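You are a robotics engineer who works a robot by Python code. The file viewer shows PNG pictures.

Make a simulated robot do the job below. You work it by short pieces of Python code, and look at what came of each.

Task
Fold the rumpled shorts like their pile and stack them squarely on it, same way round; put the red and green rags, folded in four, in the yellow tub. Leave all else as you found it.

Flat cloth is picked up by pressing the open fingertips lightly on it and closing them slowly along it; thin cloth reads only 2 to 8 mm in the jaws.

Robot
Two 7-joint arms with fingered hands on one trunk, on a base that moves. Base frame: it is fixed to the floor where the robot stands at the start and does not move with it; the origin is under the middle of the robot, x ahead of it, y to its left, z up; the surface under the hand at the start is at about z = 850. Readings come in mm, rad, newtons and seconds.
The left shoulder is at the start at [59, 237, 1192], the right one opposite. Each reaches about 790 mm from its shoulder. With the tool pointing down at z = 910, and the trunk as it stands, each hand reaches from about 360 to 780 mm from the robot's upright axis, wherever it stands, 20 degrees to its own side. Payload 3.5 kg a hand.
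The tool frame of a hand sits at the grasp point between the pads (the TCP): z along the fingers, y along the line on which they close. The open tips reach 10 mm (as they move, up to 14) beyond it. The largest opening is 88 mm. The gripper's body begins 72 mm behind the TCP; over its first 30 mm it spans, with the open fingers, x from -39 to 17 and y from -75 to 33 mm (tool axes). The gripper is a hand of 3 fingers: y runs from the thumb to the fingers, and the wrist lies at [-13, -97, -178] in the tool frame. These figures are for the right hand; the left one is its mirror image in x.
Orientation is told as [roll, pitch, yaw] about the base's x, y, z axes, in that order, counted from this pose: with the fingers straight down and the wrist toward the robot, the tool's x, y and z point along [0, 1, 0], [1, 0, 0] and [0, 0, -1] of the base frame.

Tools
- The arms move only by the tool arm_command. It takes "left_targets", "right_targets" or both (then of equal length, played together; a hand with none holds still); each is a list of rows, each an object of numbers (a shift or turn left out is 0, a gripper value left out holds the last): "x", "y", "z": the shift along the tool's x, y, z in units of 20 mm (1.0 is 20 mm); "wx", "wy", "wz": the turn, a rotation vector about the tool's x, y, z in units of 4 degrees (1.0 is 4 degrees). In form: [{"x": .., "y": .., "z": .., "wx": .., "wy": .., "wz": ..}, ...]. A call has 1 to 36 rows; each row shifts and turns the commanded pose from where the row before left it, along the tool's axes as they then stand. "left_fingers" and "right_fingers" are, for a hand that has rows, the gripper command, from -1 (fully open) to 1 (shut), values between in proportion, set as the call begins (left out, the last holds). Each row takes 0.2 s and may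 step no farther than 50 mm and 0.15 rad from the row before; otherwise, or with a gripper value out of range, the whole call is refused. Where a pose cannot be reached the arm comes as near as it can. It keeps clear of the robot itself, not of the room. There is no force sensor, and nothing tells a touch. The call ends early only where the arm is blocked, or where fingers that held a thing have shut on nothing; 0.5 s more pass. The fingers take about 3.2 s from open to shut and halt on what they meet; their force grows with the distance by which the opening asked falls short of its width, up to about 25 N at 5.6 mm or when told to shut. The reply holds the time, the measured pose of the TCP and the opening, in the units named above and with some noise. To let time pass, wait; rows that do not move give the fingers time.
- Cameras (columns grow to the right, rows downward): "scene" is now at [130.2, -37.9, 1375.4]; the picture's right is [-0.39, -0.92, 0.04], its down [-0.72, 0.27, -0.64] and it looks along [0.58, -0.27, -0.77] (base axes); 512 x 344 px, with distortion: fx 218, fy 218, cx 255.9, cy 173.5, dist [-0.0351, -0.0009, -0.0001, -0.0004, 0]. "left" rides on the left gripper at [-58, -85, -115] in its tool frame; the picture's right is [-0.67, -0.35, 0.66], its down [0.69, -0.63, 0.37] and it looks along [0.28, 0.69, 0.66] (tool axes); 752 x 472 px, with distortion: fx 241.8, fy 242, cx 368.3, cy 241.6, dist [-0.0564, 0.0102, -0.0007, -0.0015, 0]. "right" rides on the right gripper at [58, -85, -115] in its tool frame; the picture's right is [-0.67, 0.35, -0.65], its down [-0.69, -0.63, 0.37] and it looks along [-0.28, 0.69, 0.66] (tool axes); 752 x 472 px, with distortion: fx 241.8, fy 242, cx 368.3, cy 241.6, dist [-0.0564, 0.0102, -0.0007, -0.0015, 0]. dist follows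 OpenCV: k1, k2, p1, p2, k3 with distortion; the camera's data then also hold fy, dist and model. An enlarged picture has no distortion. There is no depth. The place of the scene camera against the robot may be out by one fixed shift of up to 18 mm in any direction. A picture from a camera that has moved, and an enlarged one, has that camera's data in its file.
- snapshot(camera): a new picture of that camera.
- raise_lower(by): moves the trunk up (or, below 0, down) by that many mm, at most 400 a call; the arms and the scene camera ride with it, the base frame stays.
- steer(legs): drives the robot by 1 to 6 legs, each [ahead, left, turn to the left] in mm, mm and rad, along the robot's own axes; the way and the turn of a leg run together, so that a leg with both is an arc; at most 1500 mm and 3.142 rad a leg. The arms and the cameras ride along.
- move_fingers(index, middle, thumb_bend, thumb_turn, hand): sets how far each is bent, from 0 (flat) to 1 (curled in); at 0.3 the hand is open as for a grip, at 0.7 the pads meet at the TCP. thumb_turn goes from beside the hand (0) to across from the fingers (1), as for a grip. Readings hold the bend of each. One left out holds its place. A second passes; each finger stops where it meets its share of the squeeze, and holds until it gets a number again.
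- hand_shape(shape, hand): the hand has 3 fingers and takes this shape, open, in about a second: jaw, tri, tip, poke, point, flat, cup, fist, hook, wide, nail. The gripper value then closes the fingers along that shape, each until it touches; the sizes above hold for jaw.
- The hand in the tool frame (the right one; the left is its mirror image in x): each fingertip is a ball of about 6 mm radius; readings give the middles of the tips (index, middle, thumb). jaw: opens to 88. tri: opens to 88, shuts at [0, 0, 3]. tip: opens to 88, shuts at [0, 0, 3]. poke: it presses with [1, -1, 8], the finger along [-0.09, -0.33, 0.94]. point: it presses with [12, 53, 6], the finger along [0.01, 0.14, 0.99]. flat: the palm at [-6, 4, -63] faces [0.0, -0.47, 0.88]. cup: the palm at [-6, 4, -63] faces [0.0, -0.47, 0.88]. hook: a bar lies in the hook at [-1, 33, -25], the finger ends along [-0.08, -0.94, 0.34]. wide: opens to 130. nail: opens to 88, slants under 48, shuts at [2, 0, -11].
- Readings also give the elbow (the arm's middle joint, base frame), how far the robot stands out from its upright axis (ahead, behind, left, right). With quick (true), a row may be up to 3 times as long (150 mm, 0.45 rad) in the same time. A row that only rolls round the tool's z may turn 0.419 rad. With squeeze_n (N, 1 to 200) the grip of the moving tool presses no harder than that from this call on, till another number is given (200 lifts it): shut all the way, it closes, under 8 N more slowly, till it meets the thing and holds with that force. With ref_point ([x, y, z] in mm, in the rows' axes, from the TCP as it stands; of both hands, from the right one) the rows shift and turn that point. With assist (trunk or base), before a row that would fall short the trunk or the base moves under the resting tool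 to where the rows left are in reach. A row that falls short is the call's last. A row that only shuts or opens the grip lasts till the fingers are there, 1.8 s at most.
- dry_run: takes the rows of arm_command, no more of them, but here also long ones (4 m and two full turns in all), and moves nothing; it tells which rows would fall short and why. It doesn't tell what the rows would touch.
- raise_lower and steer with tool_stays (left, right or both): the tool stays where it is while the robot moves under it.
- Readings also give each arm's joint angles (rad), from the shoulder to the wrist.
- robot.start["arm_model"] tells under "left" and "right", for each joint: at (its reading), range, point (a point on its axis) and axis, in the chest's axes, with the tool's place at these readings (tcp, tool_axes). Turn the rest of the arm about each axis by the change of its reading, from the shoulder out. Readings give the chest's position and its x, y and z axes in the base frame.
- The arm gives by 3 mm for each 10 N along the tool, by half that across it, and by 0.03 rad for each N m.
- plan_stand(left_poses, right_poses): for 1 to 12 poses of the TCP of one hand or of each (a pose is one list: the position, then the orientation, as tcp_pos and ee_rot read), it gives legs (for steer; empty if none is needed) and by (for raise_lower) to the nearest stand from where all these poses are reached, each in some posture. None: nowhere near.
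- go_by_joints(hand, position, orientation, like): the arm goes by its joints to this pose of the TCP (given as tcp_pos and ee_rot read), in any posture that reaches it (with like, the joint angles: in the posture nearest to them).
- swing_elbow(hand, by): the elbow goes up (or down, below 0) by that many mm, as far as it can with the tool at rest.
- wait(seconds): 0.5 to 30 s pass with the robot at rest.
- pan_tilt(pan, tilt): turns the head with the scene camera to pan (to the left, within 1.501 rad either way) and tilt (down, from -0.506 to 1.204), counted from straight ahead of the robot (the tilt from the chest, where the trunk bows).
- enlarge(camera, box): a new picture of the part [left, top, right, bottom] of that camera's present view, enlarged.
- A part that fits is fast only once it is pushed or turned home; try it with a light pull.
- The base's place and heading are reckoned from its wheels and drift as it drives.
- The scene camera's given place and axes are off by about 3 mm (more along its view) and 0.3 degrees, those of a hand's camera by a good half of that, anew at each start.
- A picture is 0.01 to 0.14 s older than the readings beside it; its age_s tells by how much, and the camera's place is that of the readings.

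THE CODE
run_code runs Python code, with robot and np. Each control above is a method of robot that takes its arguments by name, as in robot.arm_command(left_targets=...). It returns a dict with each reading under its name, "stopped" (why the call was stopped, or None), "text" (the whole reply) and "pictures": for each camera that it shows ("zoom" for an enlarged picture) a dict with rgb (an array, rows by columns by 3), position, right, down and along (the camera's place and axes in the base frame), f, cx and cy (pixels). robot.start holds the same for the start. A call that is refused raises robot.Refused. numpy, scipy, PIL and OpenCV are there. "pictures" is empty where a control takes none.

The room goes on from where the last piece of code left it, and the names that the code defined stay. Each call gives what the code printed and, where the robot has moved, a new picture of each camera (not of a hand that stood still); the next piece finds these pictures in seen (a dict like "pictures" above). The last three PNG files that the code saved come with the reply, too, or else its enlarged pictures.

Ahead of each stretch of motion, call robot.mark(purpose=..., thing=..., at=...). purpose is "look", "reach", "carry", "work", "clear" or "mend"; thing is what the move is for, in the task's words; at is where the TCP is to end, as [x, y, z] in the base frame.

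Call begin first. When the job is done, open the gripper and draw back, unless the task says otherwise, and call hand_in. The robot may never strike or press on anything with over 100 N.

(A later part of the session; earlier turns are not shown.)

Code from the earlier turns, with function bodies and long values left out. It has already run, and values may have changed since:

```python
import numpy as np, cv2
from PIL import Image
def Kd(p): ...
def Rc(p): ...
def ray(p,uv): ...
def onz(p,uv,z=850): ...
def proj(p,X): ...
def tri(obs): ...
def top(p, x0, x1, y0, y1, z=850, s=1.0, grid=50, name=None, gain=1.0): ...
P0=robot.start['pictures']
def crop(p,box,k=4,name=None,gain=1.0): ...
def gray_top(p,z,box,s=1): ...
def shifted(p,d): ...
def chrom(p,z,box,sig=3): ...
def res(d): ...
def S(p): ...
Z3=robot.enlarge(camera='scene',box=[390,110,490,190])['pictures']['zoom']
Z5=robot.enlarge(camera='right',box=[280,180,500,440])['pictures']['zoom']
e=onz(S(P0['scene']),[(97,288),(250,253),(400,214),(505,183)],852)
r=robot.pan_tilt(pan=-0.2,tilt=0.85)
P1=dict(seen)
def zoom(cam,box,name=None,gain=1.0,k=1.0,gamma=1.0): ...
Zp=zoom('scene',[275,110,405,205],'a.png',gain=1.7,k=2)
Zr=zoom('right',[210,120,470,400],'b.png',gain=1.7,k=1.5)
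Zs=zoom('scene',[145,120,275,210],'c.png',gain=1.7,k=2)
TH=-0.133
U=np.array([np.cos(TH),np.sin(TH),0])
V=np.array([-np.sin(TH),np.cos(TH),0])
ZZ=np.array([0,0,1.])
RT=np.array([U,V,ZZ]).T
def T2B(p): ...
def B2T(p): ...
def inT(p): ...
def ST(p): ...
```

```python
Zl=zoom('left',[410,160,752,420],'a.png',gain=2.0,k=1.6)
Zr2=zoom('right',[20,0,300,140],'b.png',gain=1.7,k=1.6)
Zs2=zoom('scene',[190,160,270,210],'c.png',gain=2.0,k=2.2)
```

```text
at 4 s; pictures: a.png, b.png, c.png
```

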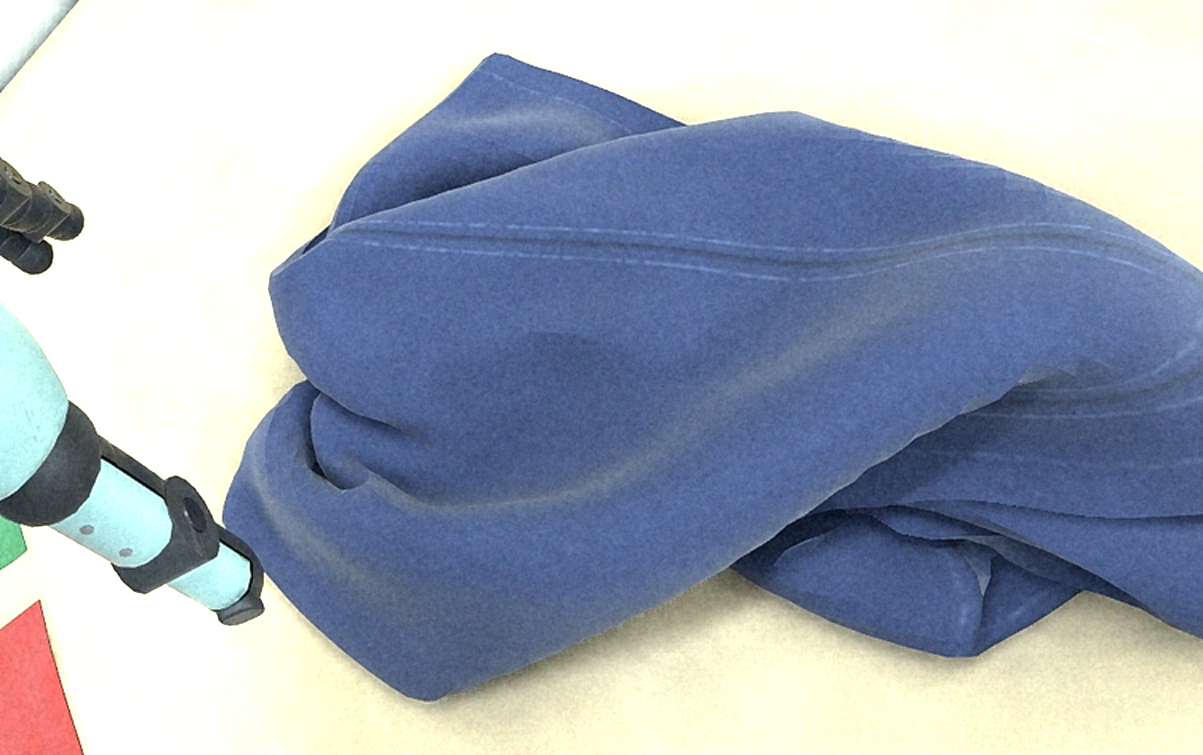

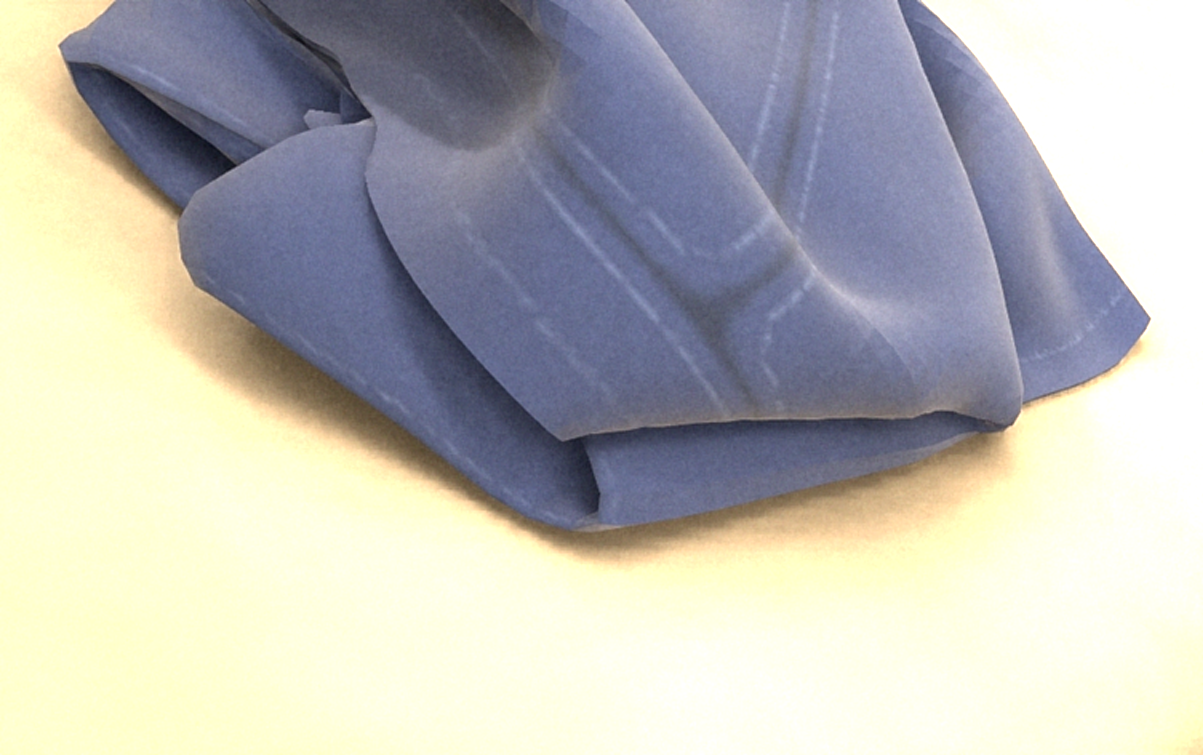

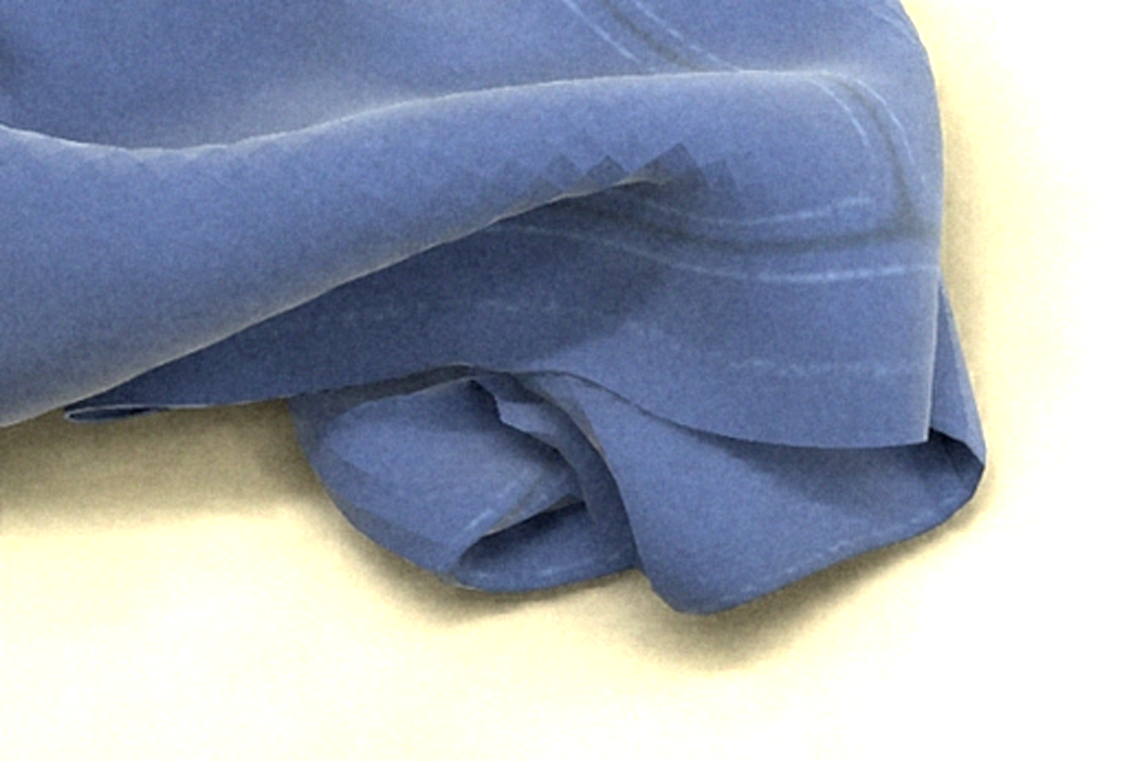

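```python
top(ST(Zs),380,760,-580,-160,z=870,s=2.2,grid=50,name='a.png',gain=1.8)
def t3(*o): 
    X,e=tri(list(o));return X.round(0),np.round(e,1)
print('T junction',t3((ST(Zs2),np.array((905,228))/2.2),(inT(Zr2),np.array((715,318))/1.6)))
print('waist bend',t3((ST(Zs2),np.array((928,441))/2.2),(inT(Zr2),np.array((562,441))/1.6)))
print('lower bend',t3((ST(Zs2),np.array((984,468))/2.2),(inT(Zr2),np.array((590,528))/1.6)))
print('lower near',t3((ST(Zs2),np.array((700,610))/2.2),(inT(Zr2),np.array((183,255))/1.6)))
print('far hem corner',t3((ST(Zs),np.array((722,83))/2),(inT(Zr2),np.array((1150,320))/1.6),(inT(Zl),np.array((495,53))/1.6)))
print('near-left',t3((ST(Zs),np.array((185,558))/2),(inT(Zl),np.array((430,700))/1.6)))
print('left',t3((ST(Zs),np.array((85,350))/2),(inT(Zl),np.array((224,510))/1.6)))
print('corner',t3((ST(Zs2),np.array((445,575))/2.2),(inT(Zr2),np.array((60,47))/1.6),(inT(Zl),np.array((975,655))/1.6)))
print(onz(ST(Zs2),[np.array((68,412))/2.2],860),onz(ST(Zs2),[np.array((68,412))/2.2],875))
Za=zoom('scene',[188,176,228,202],'b.png',gain=2.6,k=2.2)
Zb=zoom('left',[590,320,752,400],'c.png',gain=2.6,k=1.6)
```

```text
T junction (array([ 469., -489.,  906.]), array([1.2, 1.2]))
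waist bend (array([ 437., -487.,  877.]), array([0.3, 0.3]))
lower bend (array([ 435., -499.,  865.]), array([1., 1.]))
lower near (array([ 411., -438.,  875.]), array([0.8, 0.8]))
far hem corner (array([ 689., -473.,  863.]), array([0.6, 0.8, 0.3]))
near-left (array([ 480., -247.,  861.]), array([1.1, 1.1]))
left (array([ 592., -202.,  852.]), array([1.7, 1.7]))
corner (array([ 430., -392.,  871.]), array([1.3, 0.9, 1.1]))
[[ 485.26938249 -321.71695491  860.        ]] [[ 475.22330468 -324.4321023   875.        ]]
at 4 s; pictures: a.png, b.png, c.png
```

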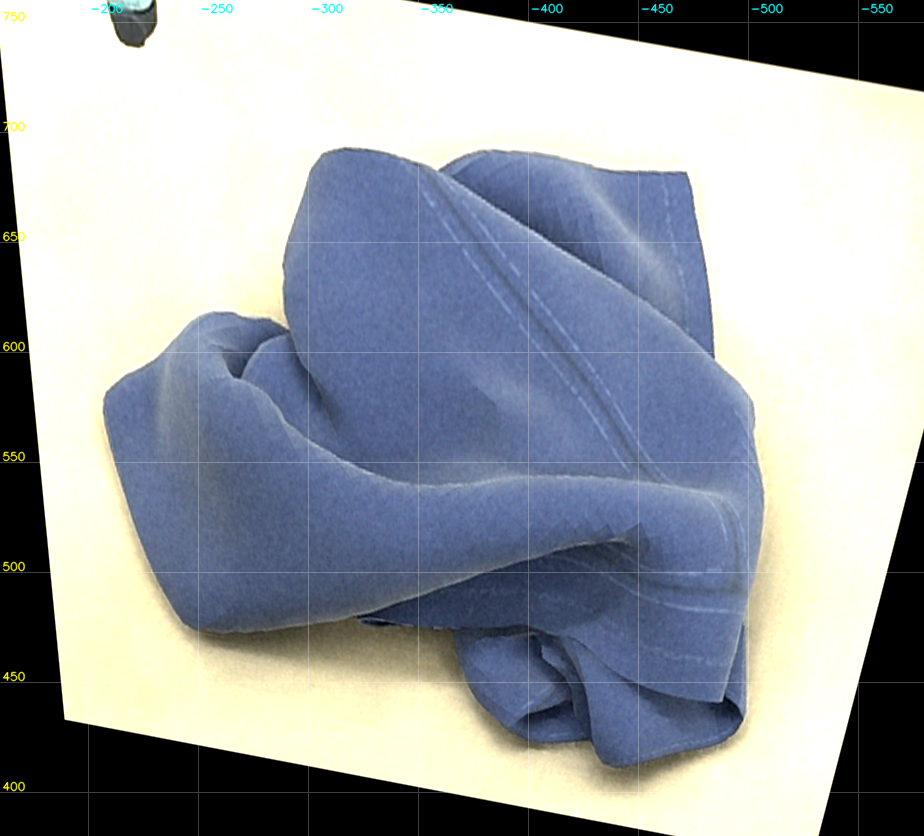

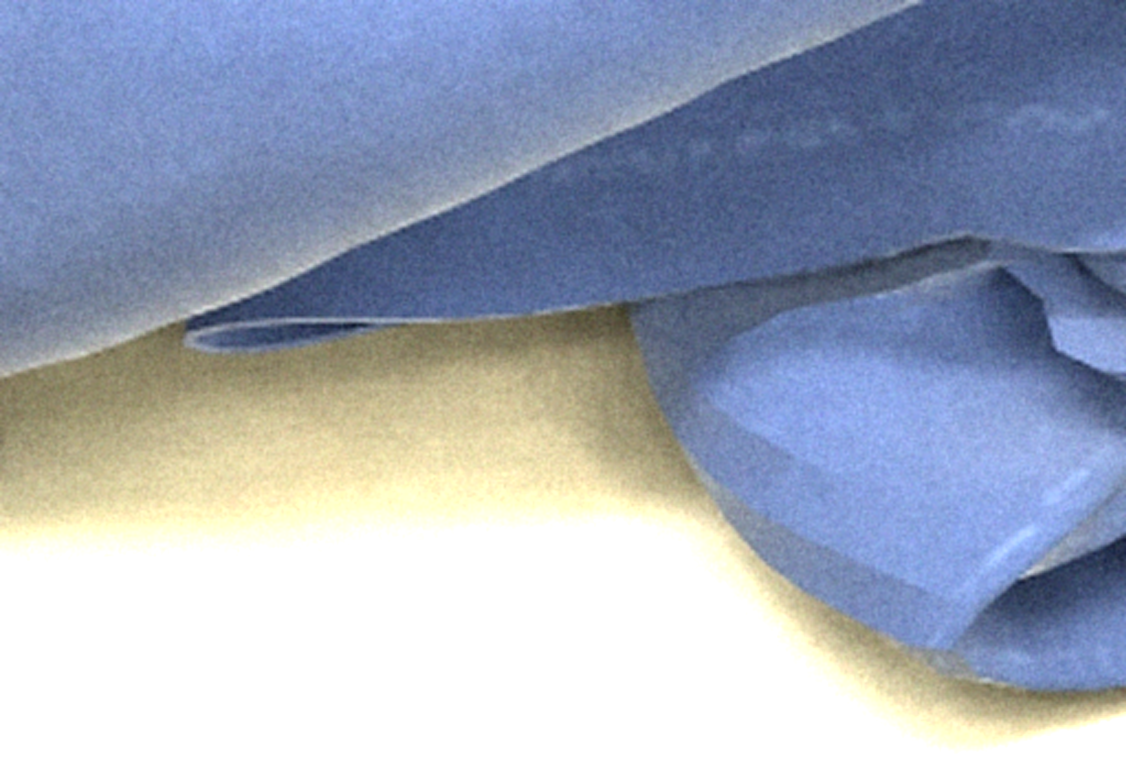

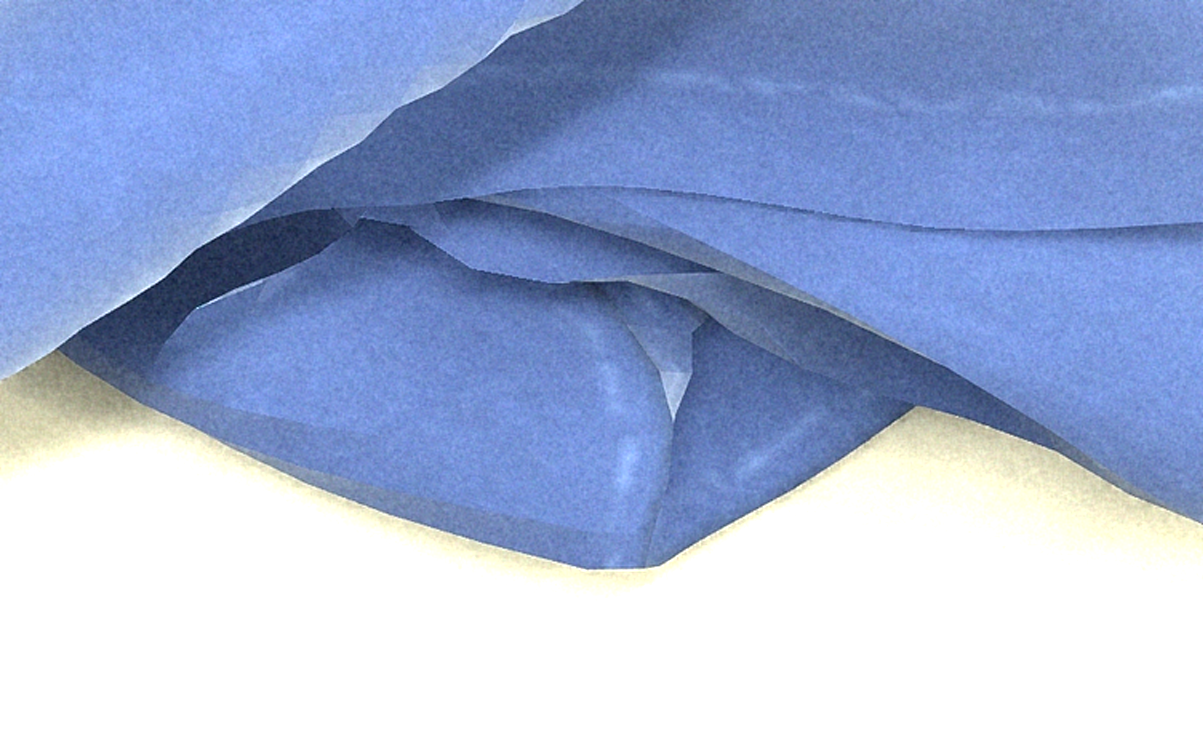

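```python
from scipy.spatial.transform import Rotation as Ro, Slerp
from scipy.interpolate import PchipInterpolator
R0=np.array([[0,1,0],[1,0,0],[0,0,-1.]]).T
def ori(yaw=0,tilt=0,roll=0):
    # table frame, degrees; tilt>0: fingers point forward (along the hand's own heading)
    return (Ro.from_euler('z',yaw,degrees=True)*Ro.from_euler('y',-tilt,degrees=True)*Ro.from_euler('x',roll,degrees=True)).as_matrix()@R0
def meas(r,h):
    return B2T(r[h+'_tcp_pos']), RT.T@Ro.from_euler('xyz',r[h+'_ee_rot']).as_matrix()@R0
def eul(R): return Ro.from_matrix(RT@R@R0.T).as_euler('xyz')
CMD={};LAST={'r':r}
def sync(r=None,hands=('left','right')):
    r=r or LAST['r']
    for h in hands: CMD[h]=meas(r,h)
sync(r)
def sample(p0,Rs0,wps,n,ease=True,tt=None):
    P=[np.array(p0,float)];Rs=[Rs0]
    for w in wps:
        P.append(np.array(w[0],float));Rs.append(w[1] if len(w)>1 and w[1] is not None else Rs[-1])
    P=np.array(P);rot=Ro.from_matrix(np.array(Rs))
    d=np.linalg.norm(np.diff(P,axis=0),axis=1);a=(rot[:-1].inv()*rot[1:]).magnitude()
    s=np.r_[0,np.cumsum(np.maximum(np.maximum(d,a*300),1e-3))] if tt is None else np.r_[0,tt].astype(float)
    s=s/s[-1]
    t=np.arange(1,n+1)/n
    if ease and n>2:
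        m=min(2.0,n/3);k=np.arange(n)+.5
        v=np.minimum(1,np.minimum(k+.4,n-k+.4)/(m+.4));t=np.cumsum(v)/v.sum()
    t=np.clip(t,0,1)
    pos=PchipInterpolator(s,P)(t) if len(P)>2 else P[0]+np.outer(t,P[1]-P[0])
    return list(zip(pos,Slerp(s,rot)(t).as_matrix()))
def torows(p,R,poses):
    rows=[]
    for q,Q in poses:
        d=R.T@(q-p)/20;w=Ro.from_matrix(R.T@Q).as_rotvec()/np.radians(4)
        rows.append(dict(x=float(d[0]),y=float(d[1]),z=float(d[2]),wx=float(w[0]),wy=float(w[1]),wz=float(w[2])))
        p,R=q,Q
    return rows
def rowmax(rows):
    return max(np.linalg.norm([w['x'],w['y'],w['z']])*20 for w in rows),max(np.linalg.norm([w['wx'],w['wy'],w['wz']])*np.radians(4) for w in rows)
def plan(W,step=40,ang=0.13,n=None,ease=True,tt=None):
    k=n or 1
    while True:
        poses={h:sample(*CMD[h],w,k,ease,tt) for h,w in W.items()}
        rows={h:torows(*CMD[h],poses[h]) for h in W}
        if all(rowmax(x)[0]<=(49.5 if n else step) and rowmax(x)[1]<=(0.149 if n else ang) for x in rows.values()): return poses,rows
        k+=1
def gcmd(mm): return float(np.clip(1-2*mm/88,-1,1))
def report(r):
    s=f"t={r['clock']} stopped={r['stopped']}"
    for h in('left','right'):
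        p,R=meas(r,h)
        s+=f"\n {h}: {p.round(1)} err={(p-CMD[h][0]).round(1)} rot_err={np.degrees(Ro.from_matrix(CMD[h][1].T@R).magnitude()):.1f} gap={r[h+'_finger_gap']} elbow={B2T(r[h+'_elbow']).round()} q={np.round(r[h+'_joint angles'],2)}"
    print(s)
def move(left=None,right=None,lf=None,rf=None,step=40,ang=0.13,n=None,ease=True,tt=None,hold=0,quiet=False,**kw):
    W={h:w for h,w in(('left',left),('right',right)) if w is not None}
    poses,rows=plan(W,step,ang,n,ease,tt)
    for h in W:
        rows[h]+=[dict(x=0.)]*hold;poses[h]+=[poses[h][-1]]*hold
    N=len(next(iter(rows.values())))
    for i in range(0,N,36):
        a={h+'_targets':rows[h][i:i+36] for h in W}
        if lf is not None: a['left_fingers']=gcmd(lf)
        if rf is not None: a['right_fingers']=gcmd(rf)
        r=robot.arm_command(**a,**kw);LAST['r']=r
        for h in W: CMD[h]=poses[h][min(i+36,N)-1]
        if r['stopped']:
            print('STOPPED',r['text']);report(r);sync(r,tuple(W));raise RuntimeError(r['stopped'])
    if not quiet: report(r)
    return r
def dry(left=None,right=None,n=None,tt=None,step=45):
    W={h:w for h,w in(('left',left),('right',right)) if w is not None}
    poses,rows=plan(W,step,0.14,n,True,tt)
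    r=robot.dry_run(**{h+'_targets':rows[h][:36] for h in W});print(len(next(iter(rows.values()))),'rows:',r['text'])
def mark(purpose,thing,at): robot.mark(purpose=purpose,thing=thing,at=[float(x) for x in T2B(at)])
print(CMD)
top(ST(P1['scene']),250,1150,-1200,300,z=852,s=0.85,grid=100,name='a.png',gain=1.2)
print('tub base NL',t3((ST(P1['scene']),(251,113)),(inT(P1['left']),(506,125))))
print('tub rim NL',t3((ST(P1['scene']),(249.5,95)),(inT(P1['left']),(497,92)),(inT(P1['right']),(361,57))))
print('base front',onz(ST(P1['scene']),[(285,292)],250),onz(ST(P1['scene']),[(285,292)],400))
dry(left=[((415,-338,930),ori(0,25)),((478,-338,868),ori(0,25))])
```

```text
{'left': (array([ 551.58749361, -299.49997812, 1081.7       ]), array([[-1.99999867e-03,  9.99996000e-01, -1.99999467e-03],
       [ 9.99998000e-01,  1.99999467e-03, -3.99999467e-06],
       [ 0.00000000e+00, -1.99999867e-03, -9.99998000e-01]])), 'right': (array([ 361.6355533 , -712.94045796,  987.1       ]), array([[-0.00199599,  0.999996  , -0.00200399],
       [ 0.99999601,  0.00199999,  0.00199599],
       [ 0.00199999, -0.002     , -0.999996  ]]))}
tub base NL (array([ 796., -541.,  842.]), array([0.3, 0.3]))
tub rim NL (array([ 777., -535.,  933.]), array([3.3, 4.1, 3.7]))
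base front [[ 236.79572528 -598.02423155  250.        ]] [[ 223.24158141 -574.02183371  400.        ]]
10 rows: every row is in reach
left fingertips at the last pose, as now bent (base frame): [[472.0, -409.0, 888.0], [475.0, -395.0, 888.0], [384.0, -392.0, 847.0]]
at 4 s; pictures: scene, a.png
```

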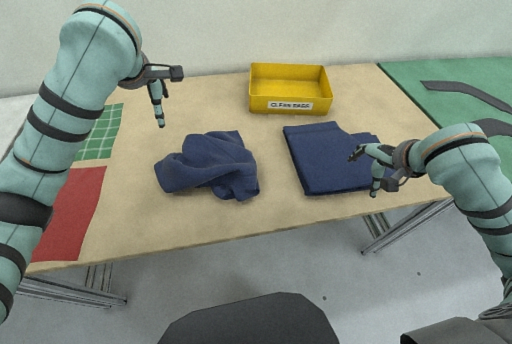

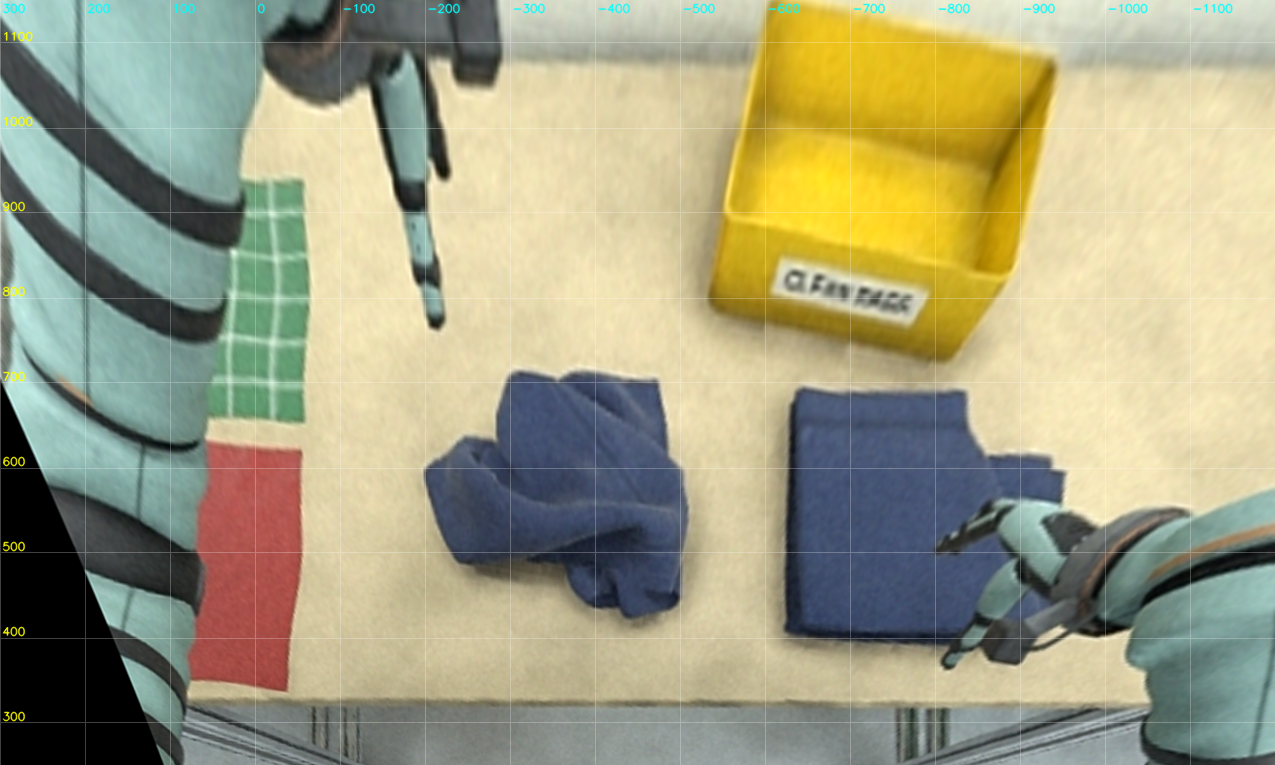

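```python
mark('reach','waist corner of the shorts',(420,-335,925))
r=move(left=[((420,-335,925),ori(0,25))],lf=40)
print(r['left_fingertips'])
P2=dict(robot.snapshot(camera='left')['pictures'])
print(proj(inT(P2['left']),[(478,-323,870)]))
```

```text
t=6.6 stopped=None
 left: [ 419.  -334.2  926.6] err=[-1.   0.8  1.6] rot_err=0.1 gap=40.0 elbow=[230. -46. 968.] q=[ 0.68  0.54 -1.06  2.3   0.46 -2.14  1.99]
 right: [ 361.6 -712.9  987.1] err=[0. 0. 0.] rot_err=0.0 gap=87.8 elbow=[  79. -888. 1019.] q=[ 0.1   0.98  0.18  2.51  1.54 -2.04  1.36]
[[-4.7, 24.5, 3.1], [8.9, 26.1, 2.6], [-0.2, -25.9, 2.4]]
[[411.80275457 290.22212723]]
at 7 s; pictures: scene, left
```

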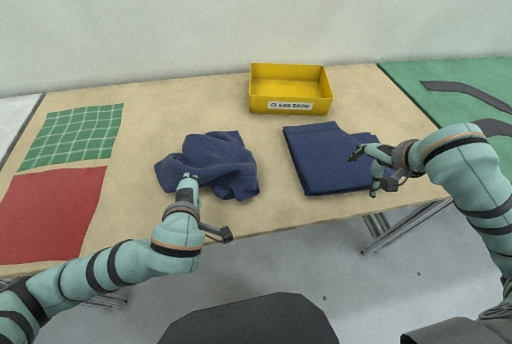

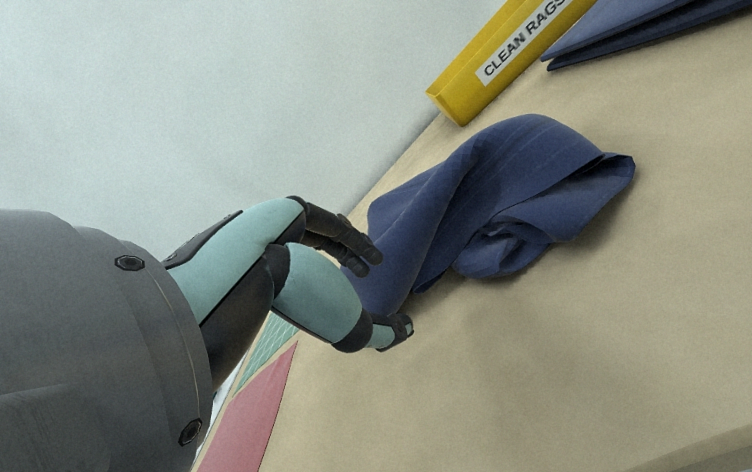

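```python
def upright(p,target,fov=50,size=900,name=None,gain=1.8,pts=None):
    # re-render a (table-frame) picture as a level pinhole view aimed at target
    o=np.array(p['position'],float);a=np.array(target,float)-o;a/=np.linalg.norm(a)
    rt=np.cross(a,[0,0,1.]);rt/=np.linalg.norm(rt);dn=np.cross(a,rt)
    f=size/2/np.tan(np.radians(fov/2));H=int(size*0.75)
    xx,yy=np.meshgrid((np.arange(size)-size/2)/f,(np.arange(H)-H/2)/f)
    X=o+1000*(xx[...,None]*rt+yy[...,None]*dn+a)
    uv=proj(p,X.reshape(-1,3)).astype(np.float32)
    im=cv2.remap(p['rgb'],uv[:,0].reshape(xx.shape),uv[:,1].reshape(xx.shape),cv2.INTER_CUBIC)
    q=dict(position=o,right=rt,down=dn,along=a,f=f,cx=size/2,cy=H/2,rgb=im)
    if name:
        im=np.clip(im*float(gain),0,255).astype(np.uint8)
        if pts is not None:
            for u in proj(q,pts): cv2.circle(im,(int(u[0]),int(u[1])),4,(255,0,0),1)
        Image.fromarray(im).save(name)
    return q
Zc=zoom('left',[350,150,590,340])
Q1=upright(inT(Zc),(470,-370,875),fov=48,size=1200,name='a.png',gain=2.4,pts=[(485,-322,860),(475,-324,875)])
Q2=upright(inT(Z5),(480,-350,875),fov=40,size=1000,name='b.png',gain=2,pts=[(485,-322,860),(475,-324,875)])
Zd=zoom('left',[450,120,650,290])
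Q3=upright(inT(Zd),(440,-440,875),fov=45,size=1200,name='c.png',gain=2.4)
```

```text
at 7 s; pictures: a.png, b.png, c.png
```

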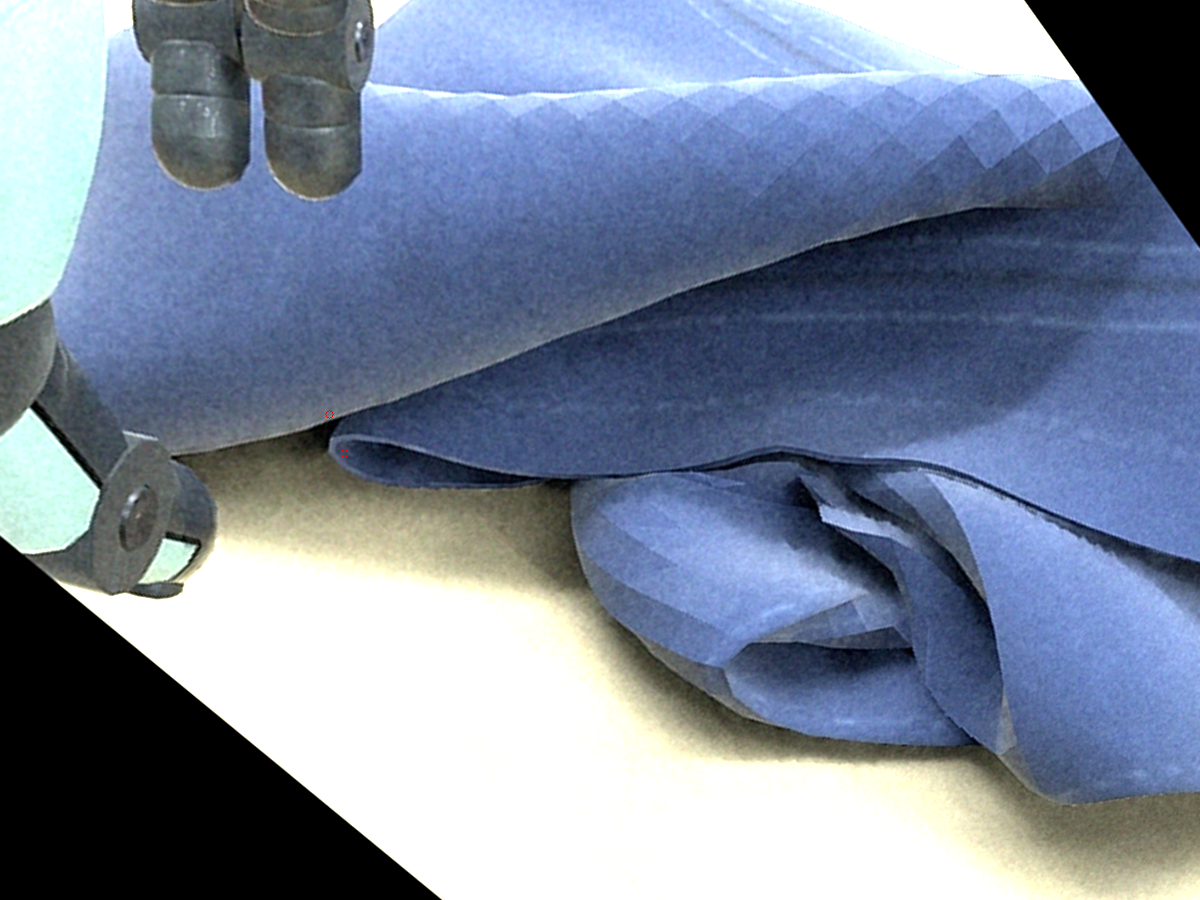

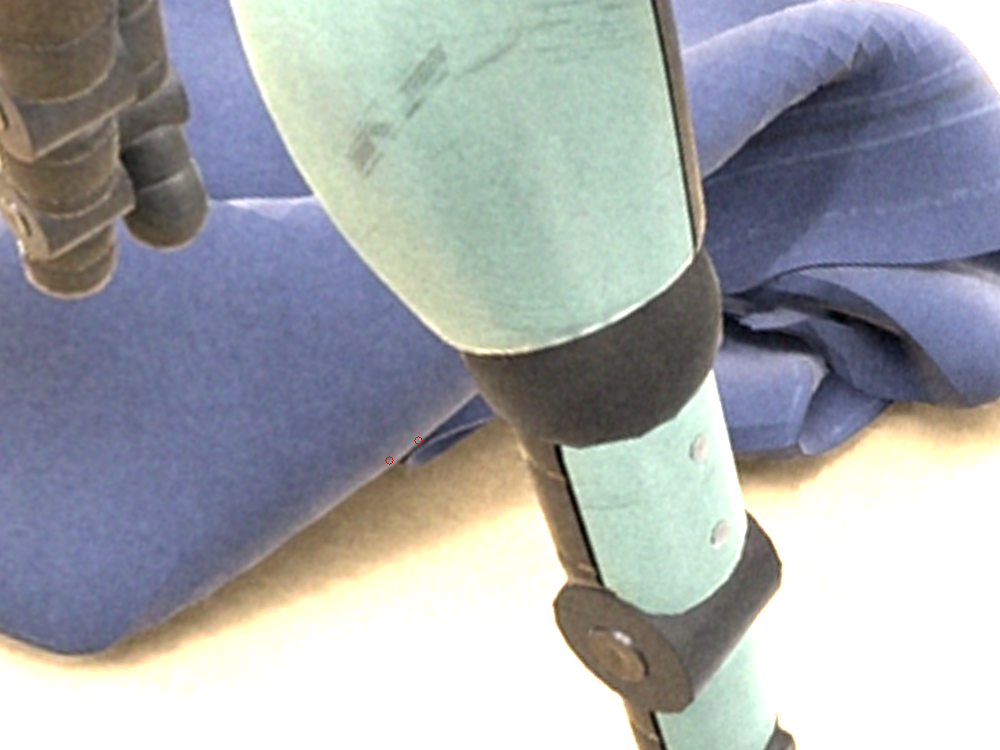

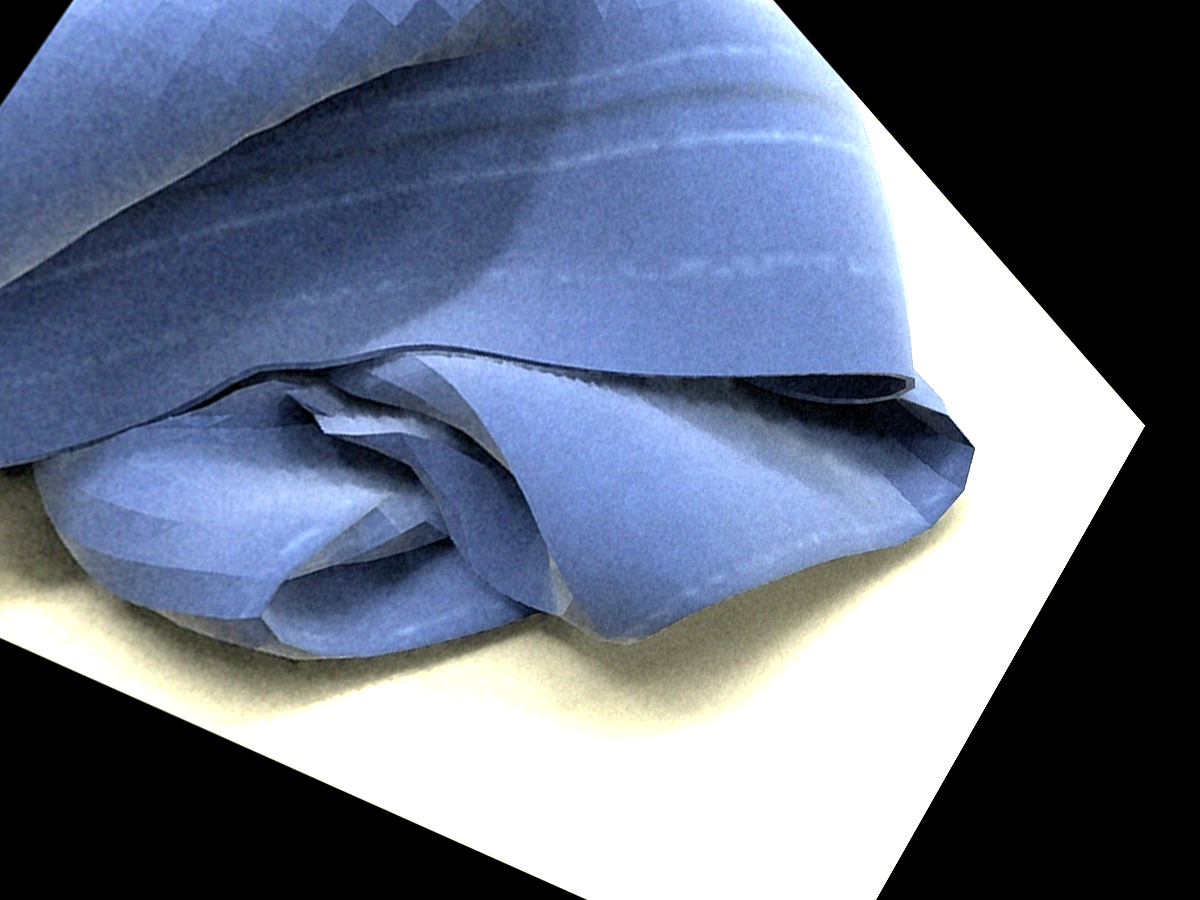

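```python
Ze=zoom('right',[215,30,305,110],'a.png',gain=2.0,k=1.3)
Zf=zoom('left',[570,135,650,195],'b.png',gain=3,k=1.3)
Zg=zoom('left',[395,255,475,315],'c.png',gain=3.5,k=1.3)
print('A',t3((Q1,(330,447)),(ST(Za),np.array((185,340))/2.2),(Q2,(405,462))))
print('right loop',t3((Q3,(914,382)),(inT(Zr2),np.array((562,441))/1.6),(ST(Zs2),np.array((928,441))/2.2)))
print('hump',t3((Q1,(785,448)),(ST(Za),np.array((970,236))/2.2),(inT(Zb),np.array((560,187))/1.6)))
```

```text
A (array([ 479., -322.,  866.]), array([0.5, 1.1, 0.8]))
right loop (array([ 438., -487.,  877.]), array([1. , 0.1, 0.9]))
hump (array([ 462., -405.,  888.]), array([ 7.4,  5.1, 11.4]))
at 7 s; pictures: a.png, b.png, c.png
```

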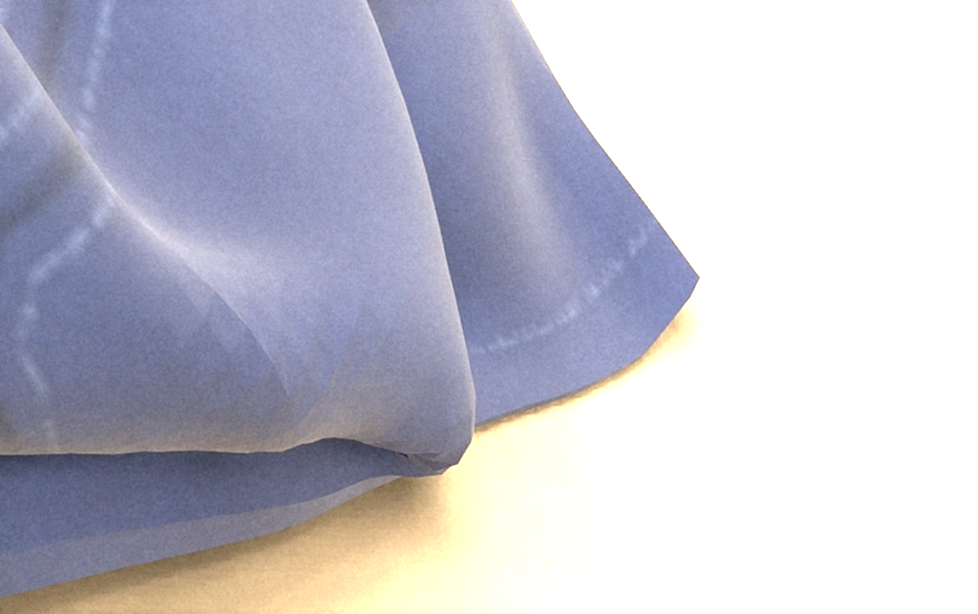

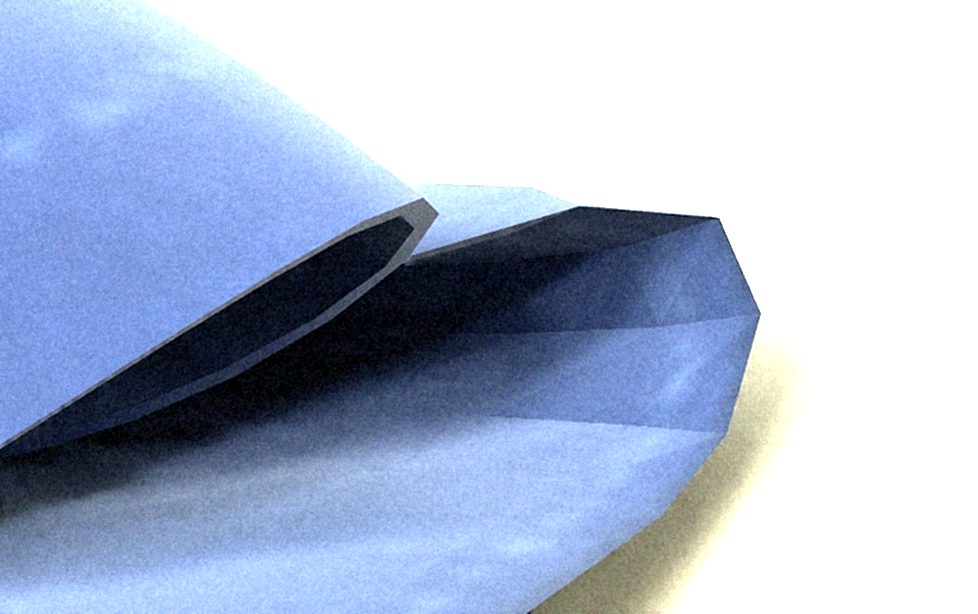

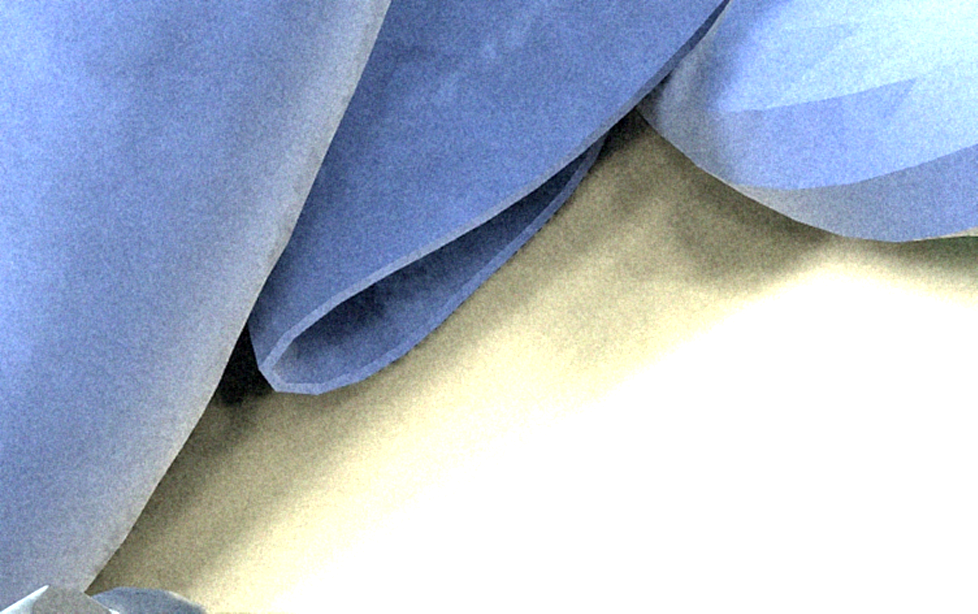

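```python
def curve3(pa,A,pb,B):
    B=np.array(B,float);t=np.linspace(0,len(B)-1,300);Bd=np.c_[np.interp(t,range(len(B)),B[:,0]),np.interp(t,range(len(B)),B[:,1])]
    out=[]
    for a in A:
        best=min((tri([(pa,a),(pb,b)]) for b in Bd),key=lambda x:x[1][0])
        out.append(np.r_[best[0],best[1][0]])
    return np.array(out).round(1)
sa=ST(Za);s2=ST(Zs2)
print('edge');print(curve3(Q1,[(350,436),(400,445),(470,465),(550,477),(650,472),(720,462),(785,447)],sa,np.array([(185,330),(250,320),(350,320),(450,318),(600,305),(750,280),(900,248),(970,236),(1100,250)])/2.2))
print('stitch');print(curve3(Q1,[(530,412),(600,408),(700,404),(780,403)],sa,np.array([(540,175),(620,155),(720,140),(850,125),(1050,120)])/2.2))
print('ridge low silhouettes')
for px in [(330,420),(400,397),(470,372),(550,342),(650,305)]:
    print([onz(Q1,[px],z)[0].round() for z in (870,880,890)])
print('ridge top');print(curve3(Q1,[(400,88),(500,95),(600,92),(700,85)],ST(Zs),np.array([(270,315),(330,352),(400,372),(470,373),(560,352),(650,338),(760,333)])/2))
```

```text
edge
[[ 481.5 -324.7  866.4    0. ]
 [ 481.  -333.7  865.6    0. ]
 [ 481.  -345.8  862.4    0. ]
 [ 480.2 -360.   861.6    0. ]
 [ 477.  -377.6  866.4    0. ]
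 [ 474.7 -389.2  871.     0. ]
 [ 470.8 -399.2  877.5    0. ]]
stitch
[[ 493.  -356.3  866.6    1.7]
 [ 493.4 -367.1  867.9    0. ]
 [ 490.  -384.9  872.3    0. ]
 [ 485.7 -398.3  876.2    0. ]]
ridge low silhouettes
[array([ 481., -322.,  870.]), array([ 466., -327.,  880.]), array([ 451., -333.,  890.])]
[array([ 489., -332.,  870.]), array([ 474., -337.,  880.]), array([ 459., -341.,  890.])]
[array([ 499., -343.,  870.]), array([ 483., -346.,  880.]), array([ 467., -350.,  890.])]
[array([ 512., -355.,  870.]), array([ 495., -358.,  880.]), array([ 477., -361.,  890.])]
[array([ 529., -373.,  870.]), array([ 510., -374.,  880.]), array([ 492., -376.,  890.])]
ridge top
[[ 5.059e+02 -3.322e+02  9.202e+02  0.000e+00]
 [ 5.001e+02 -3.501e+02  9.218e+02  0.000e+00]
 [ 4.974e+02 -3.665e+02  9.240e+02  2.000e-01]
 [ 4.979e+02 -3.822e+02  9.256e+02  0.000e+00]]
at 7 s; pictures: none, as the robot has not moved
```

```python
mark('reach','waist corner of the shorts',(487,-340,863))
r=move(left=[((455,-340,880),ori(0,23)),((484,-340,871),ori(0,18)),((487,-340,863),ori(0,6))],lf=36,n=10,tt=[3.5,7,10])
print(r['left_fingertips'])
Zc=zoom('left',[300,190,500,360])
Q1=upright(inT(Zc),(487,-340,865),fov=48,size=1000,name='a.png',gain=2.4)
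```

```text
t=8.8 stopped=None
 left: [ 485.8 -339.8  866. ] err=[-1.2  0.2  3. ] rot_err=0.3 gap=37.2 elbow=[ 274.  -56. 1005.] q=[ 0.86  0.55 -1.02  1.91  0.79 -1.83  1.86]
 right: [ 361.5 -713.1  987.2] err=[-0.2 -0.1  0.1] rot_err=0.0 gap=87.8 elbow=[  79. -888. 1019.] q=[ 0.1   0.98  0.18  2.51  1.54 -2.04  1.36]
[[-4.4, 24.1, 2.8], [8.7, 24.9, 2.2], [-0.5, -25.1, 2.2]]
at 9 s; pictures: scene, left, a.png
```

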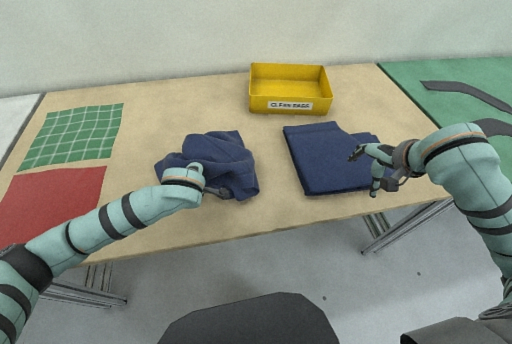

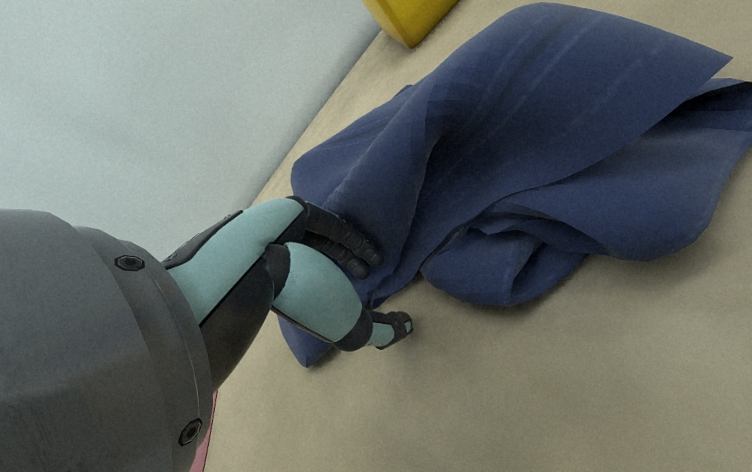

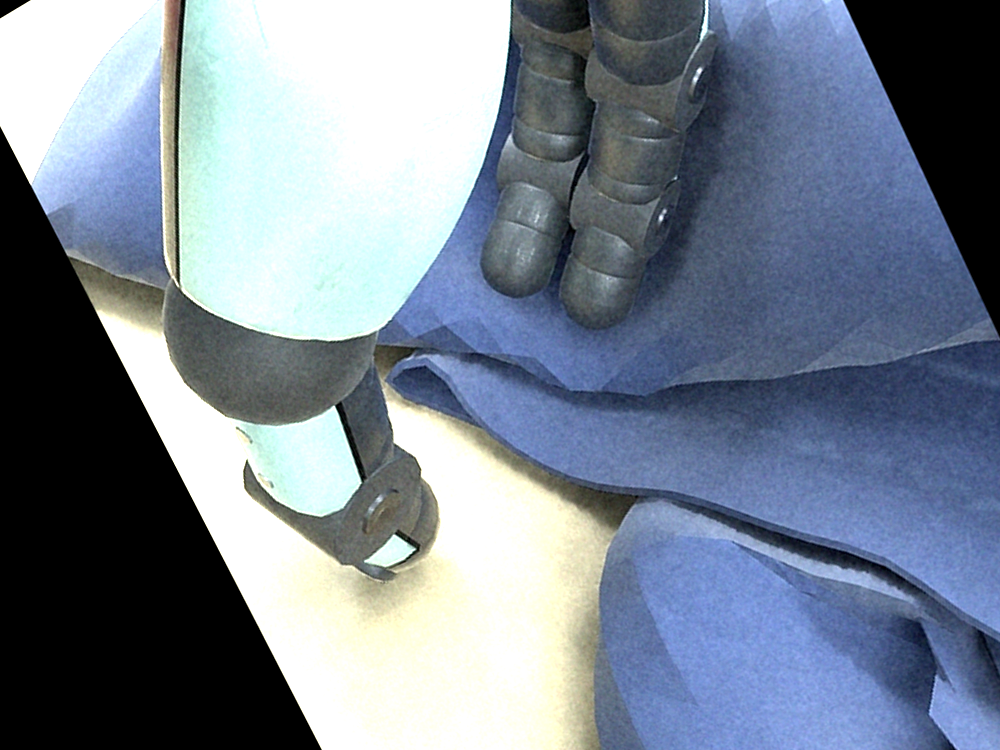

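```python
mark('mend','waist corner of the shorts',(483,-341,862))
r=move(left=[((478,-341,873),ori(0,9)),((460,-341,871),ori(0,10)),((461,-341,864),ori(0,10)),((483,-341,863),ori(0,9))],n=10,tt=[2.5,5,6.5,10])
Zc=zoom('left',[300,190,500,360])
Q1=upright(inT(Zc),(487,-340,865),fov=48,size=1000,name='a.png',gain=2.4)
```

```text
t=11.2 stopped=None
 left: [ 482.1 -340.5  865. ] err=[-0.9  0.5  2. ] rot_err=0.1 gap=36.3 elbow=[ 270.  -55. 1002.] q=[ 0.85  0.55 -1.04  1.93  0.72 -1.83  1.88]
 right: [ 361.3 -713.   987.2] err=[-0.3 -0.   0.1] rot_err=0.0 gap=87.8 elbow=[  79. -888. 1019.] q=[ 0.1   0.98  0.18  2.51  1.54 -2.04  1.36]
at 11 s; pictures: scene, left, a.png
```

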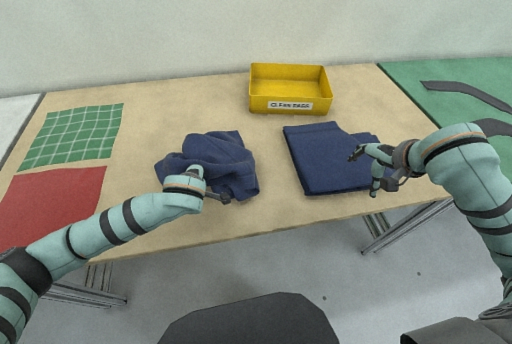

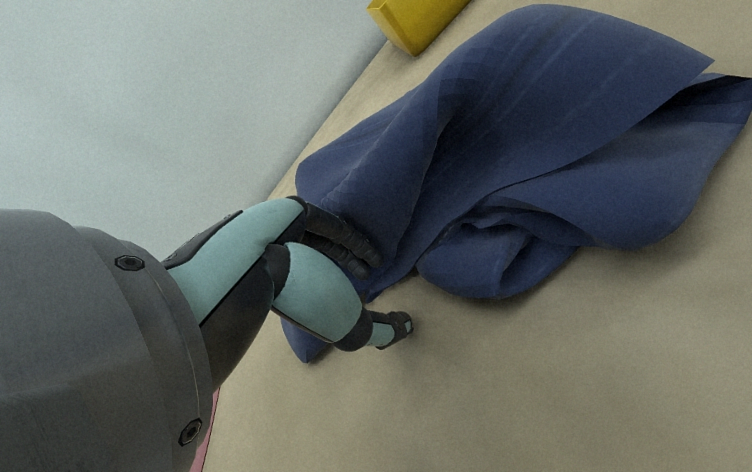

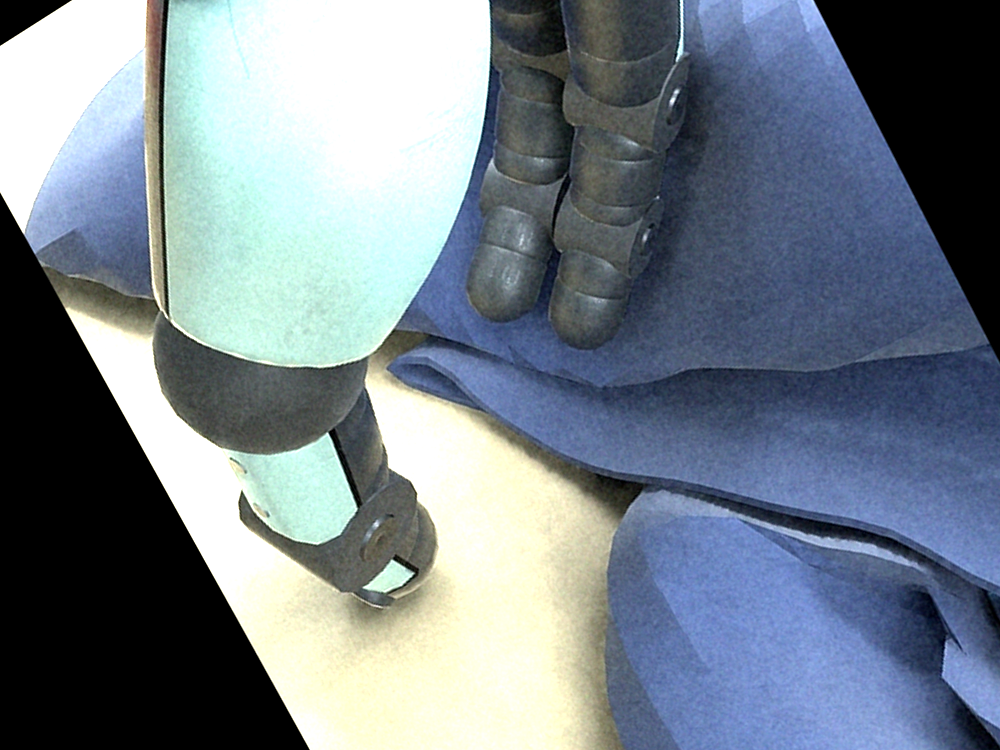

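```python
p,R=meas(r,'left');tips=np.array(r['left_fingertips'])@R.T+p;print(tips.round(1),proj(Q1,tips).round())
for nm,px in [('loop',(388,372)),('edge',(480,410)),('edge2',(560,455)),('edge3',(630,480)),('lip',(500,358)),('lip2',(590,387)),('lip3',(700,370))]:
    print(nm,[onz(Q1,[px],z)[0].round() for z in (853,857,861)])
Zh=zoom('right',[0,0,200,130],'b.png',gain=1.8,k=1.3)
```

```text
[[ 506.4 -345.7  865.5]
 [ 505.8 -331.4  866. ]
 [ 457.6 -341.   859. ]] [[595. 311.]
 [509. 284.]
 [396. 545.]]
loop [array([ 492., -317.,  853.]), array([ 488., -320.,  857.]), array([ 484., -323.,  861.])]
edge [array([ 491., -334.,  853.]), array([ 487., -337.,  857.]), array([ 483., -339.,  861.])]
edge2 [array([ 488., -350.,  853.]), array([ 484., -351.,  857.]), array([ 480., -353.,  861.])]
edge3 [array([ 488., -361.,  853.]), array([ 484., -362.,  857.]), array([ 480., -363.,  861.])]
lip [array([ 503., -331.,  853.]), array([ 499., -334.,  857.]), array([ 495., -336.,  861.])]
lip2 [array([ 504., -347.,  853.]), array([ 499., -349.,  857.]), array([ 495., -350.,  861.])]
lip3 [array([ 516., -361.,  853.]), array([ 511., -362.,  857.]), array([ 506., -363.,  861.])]
at 11 s; pictures: b.png
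```

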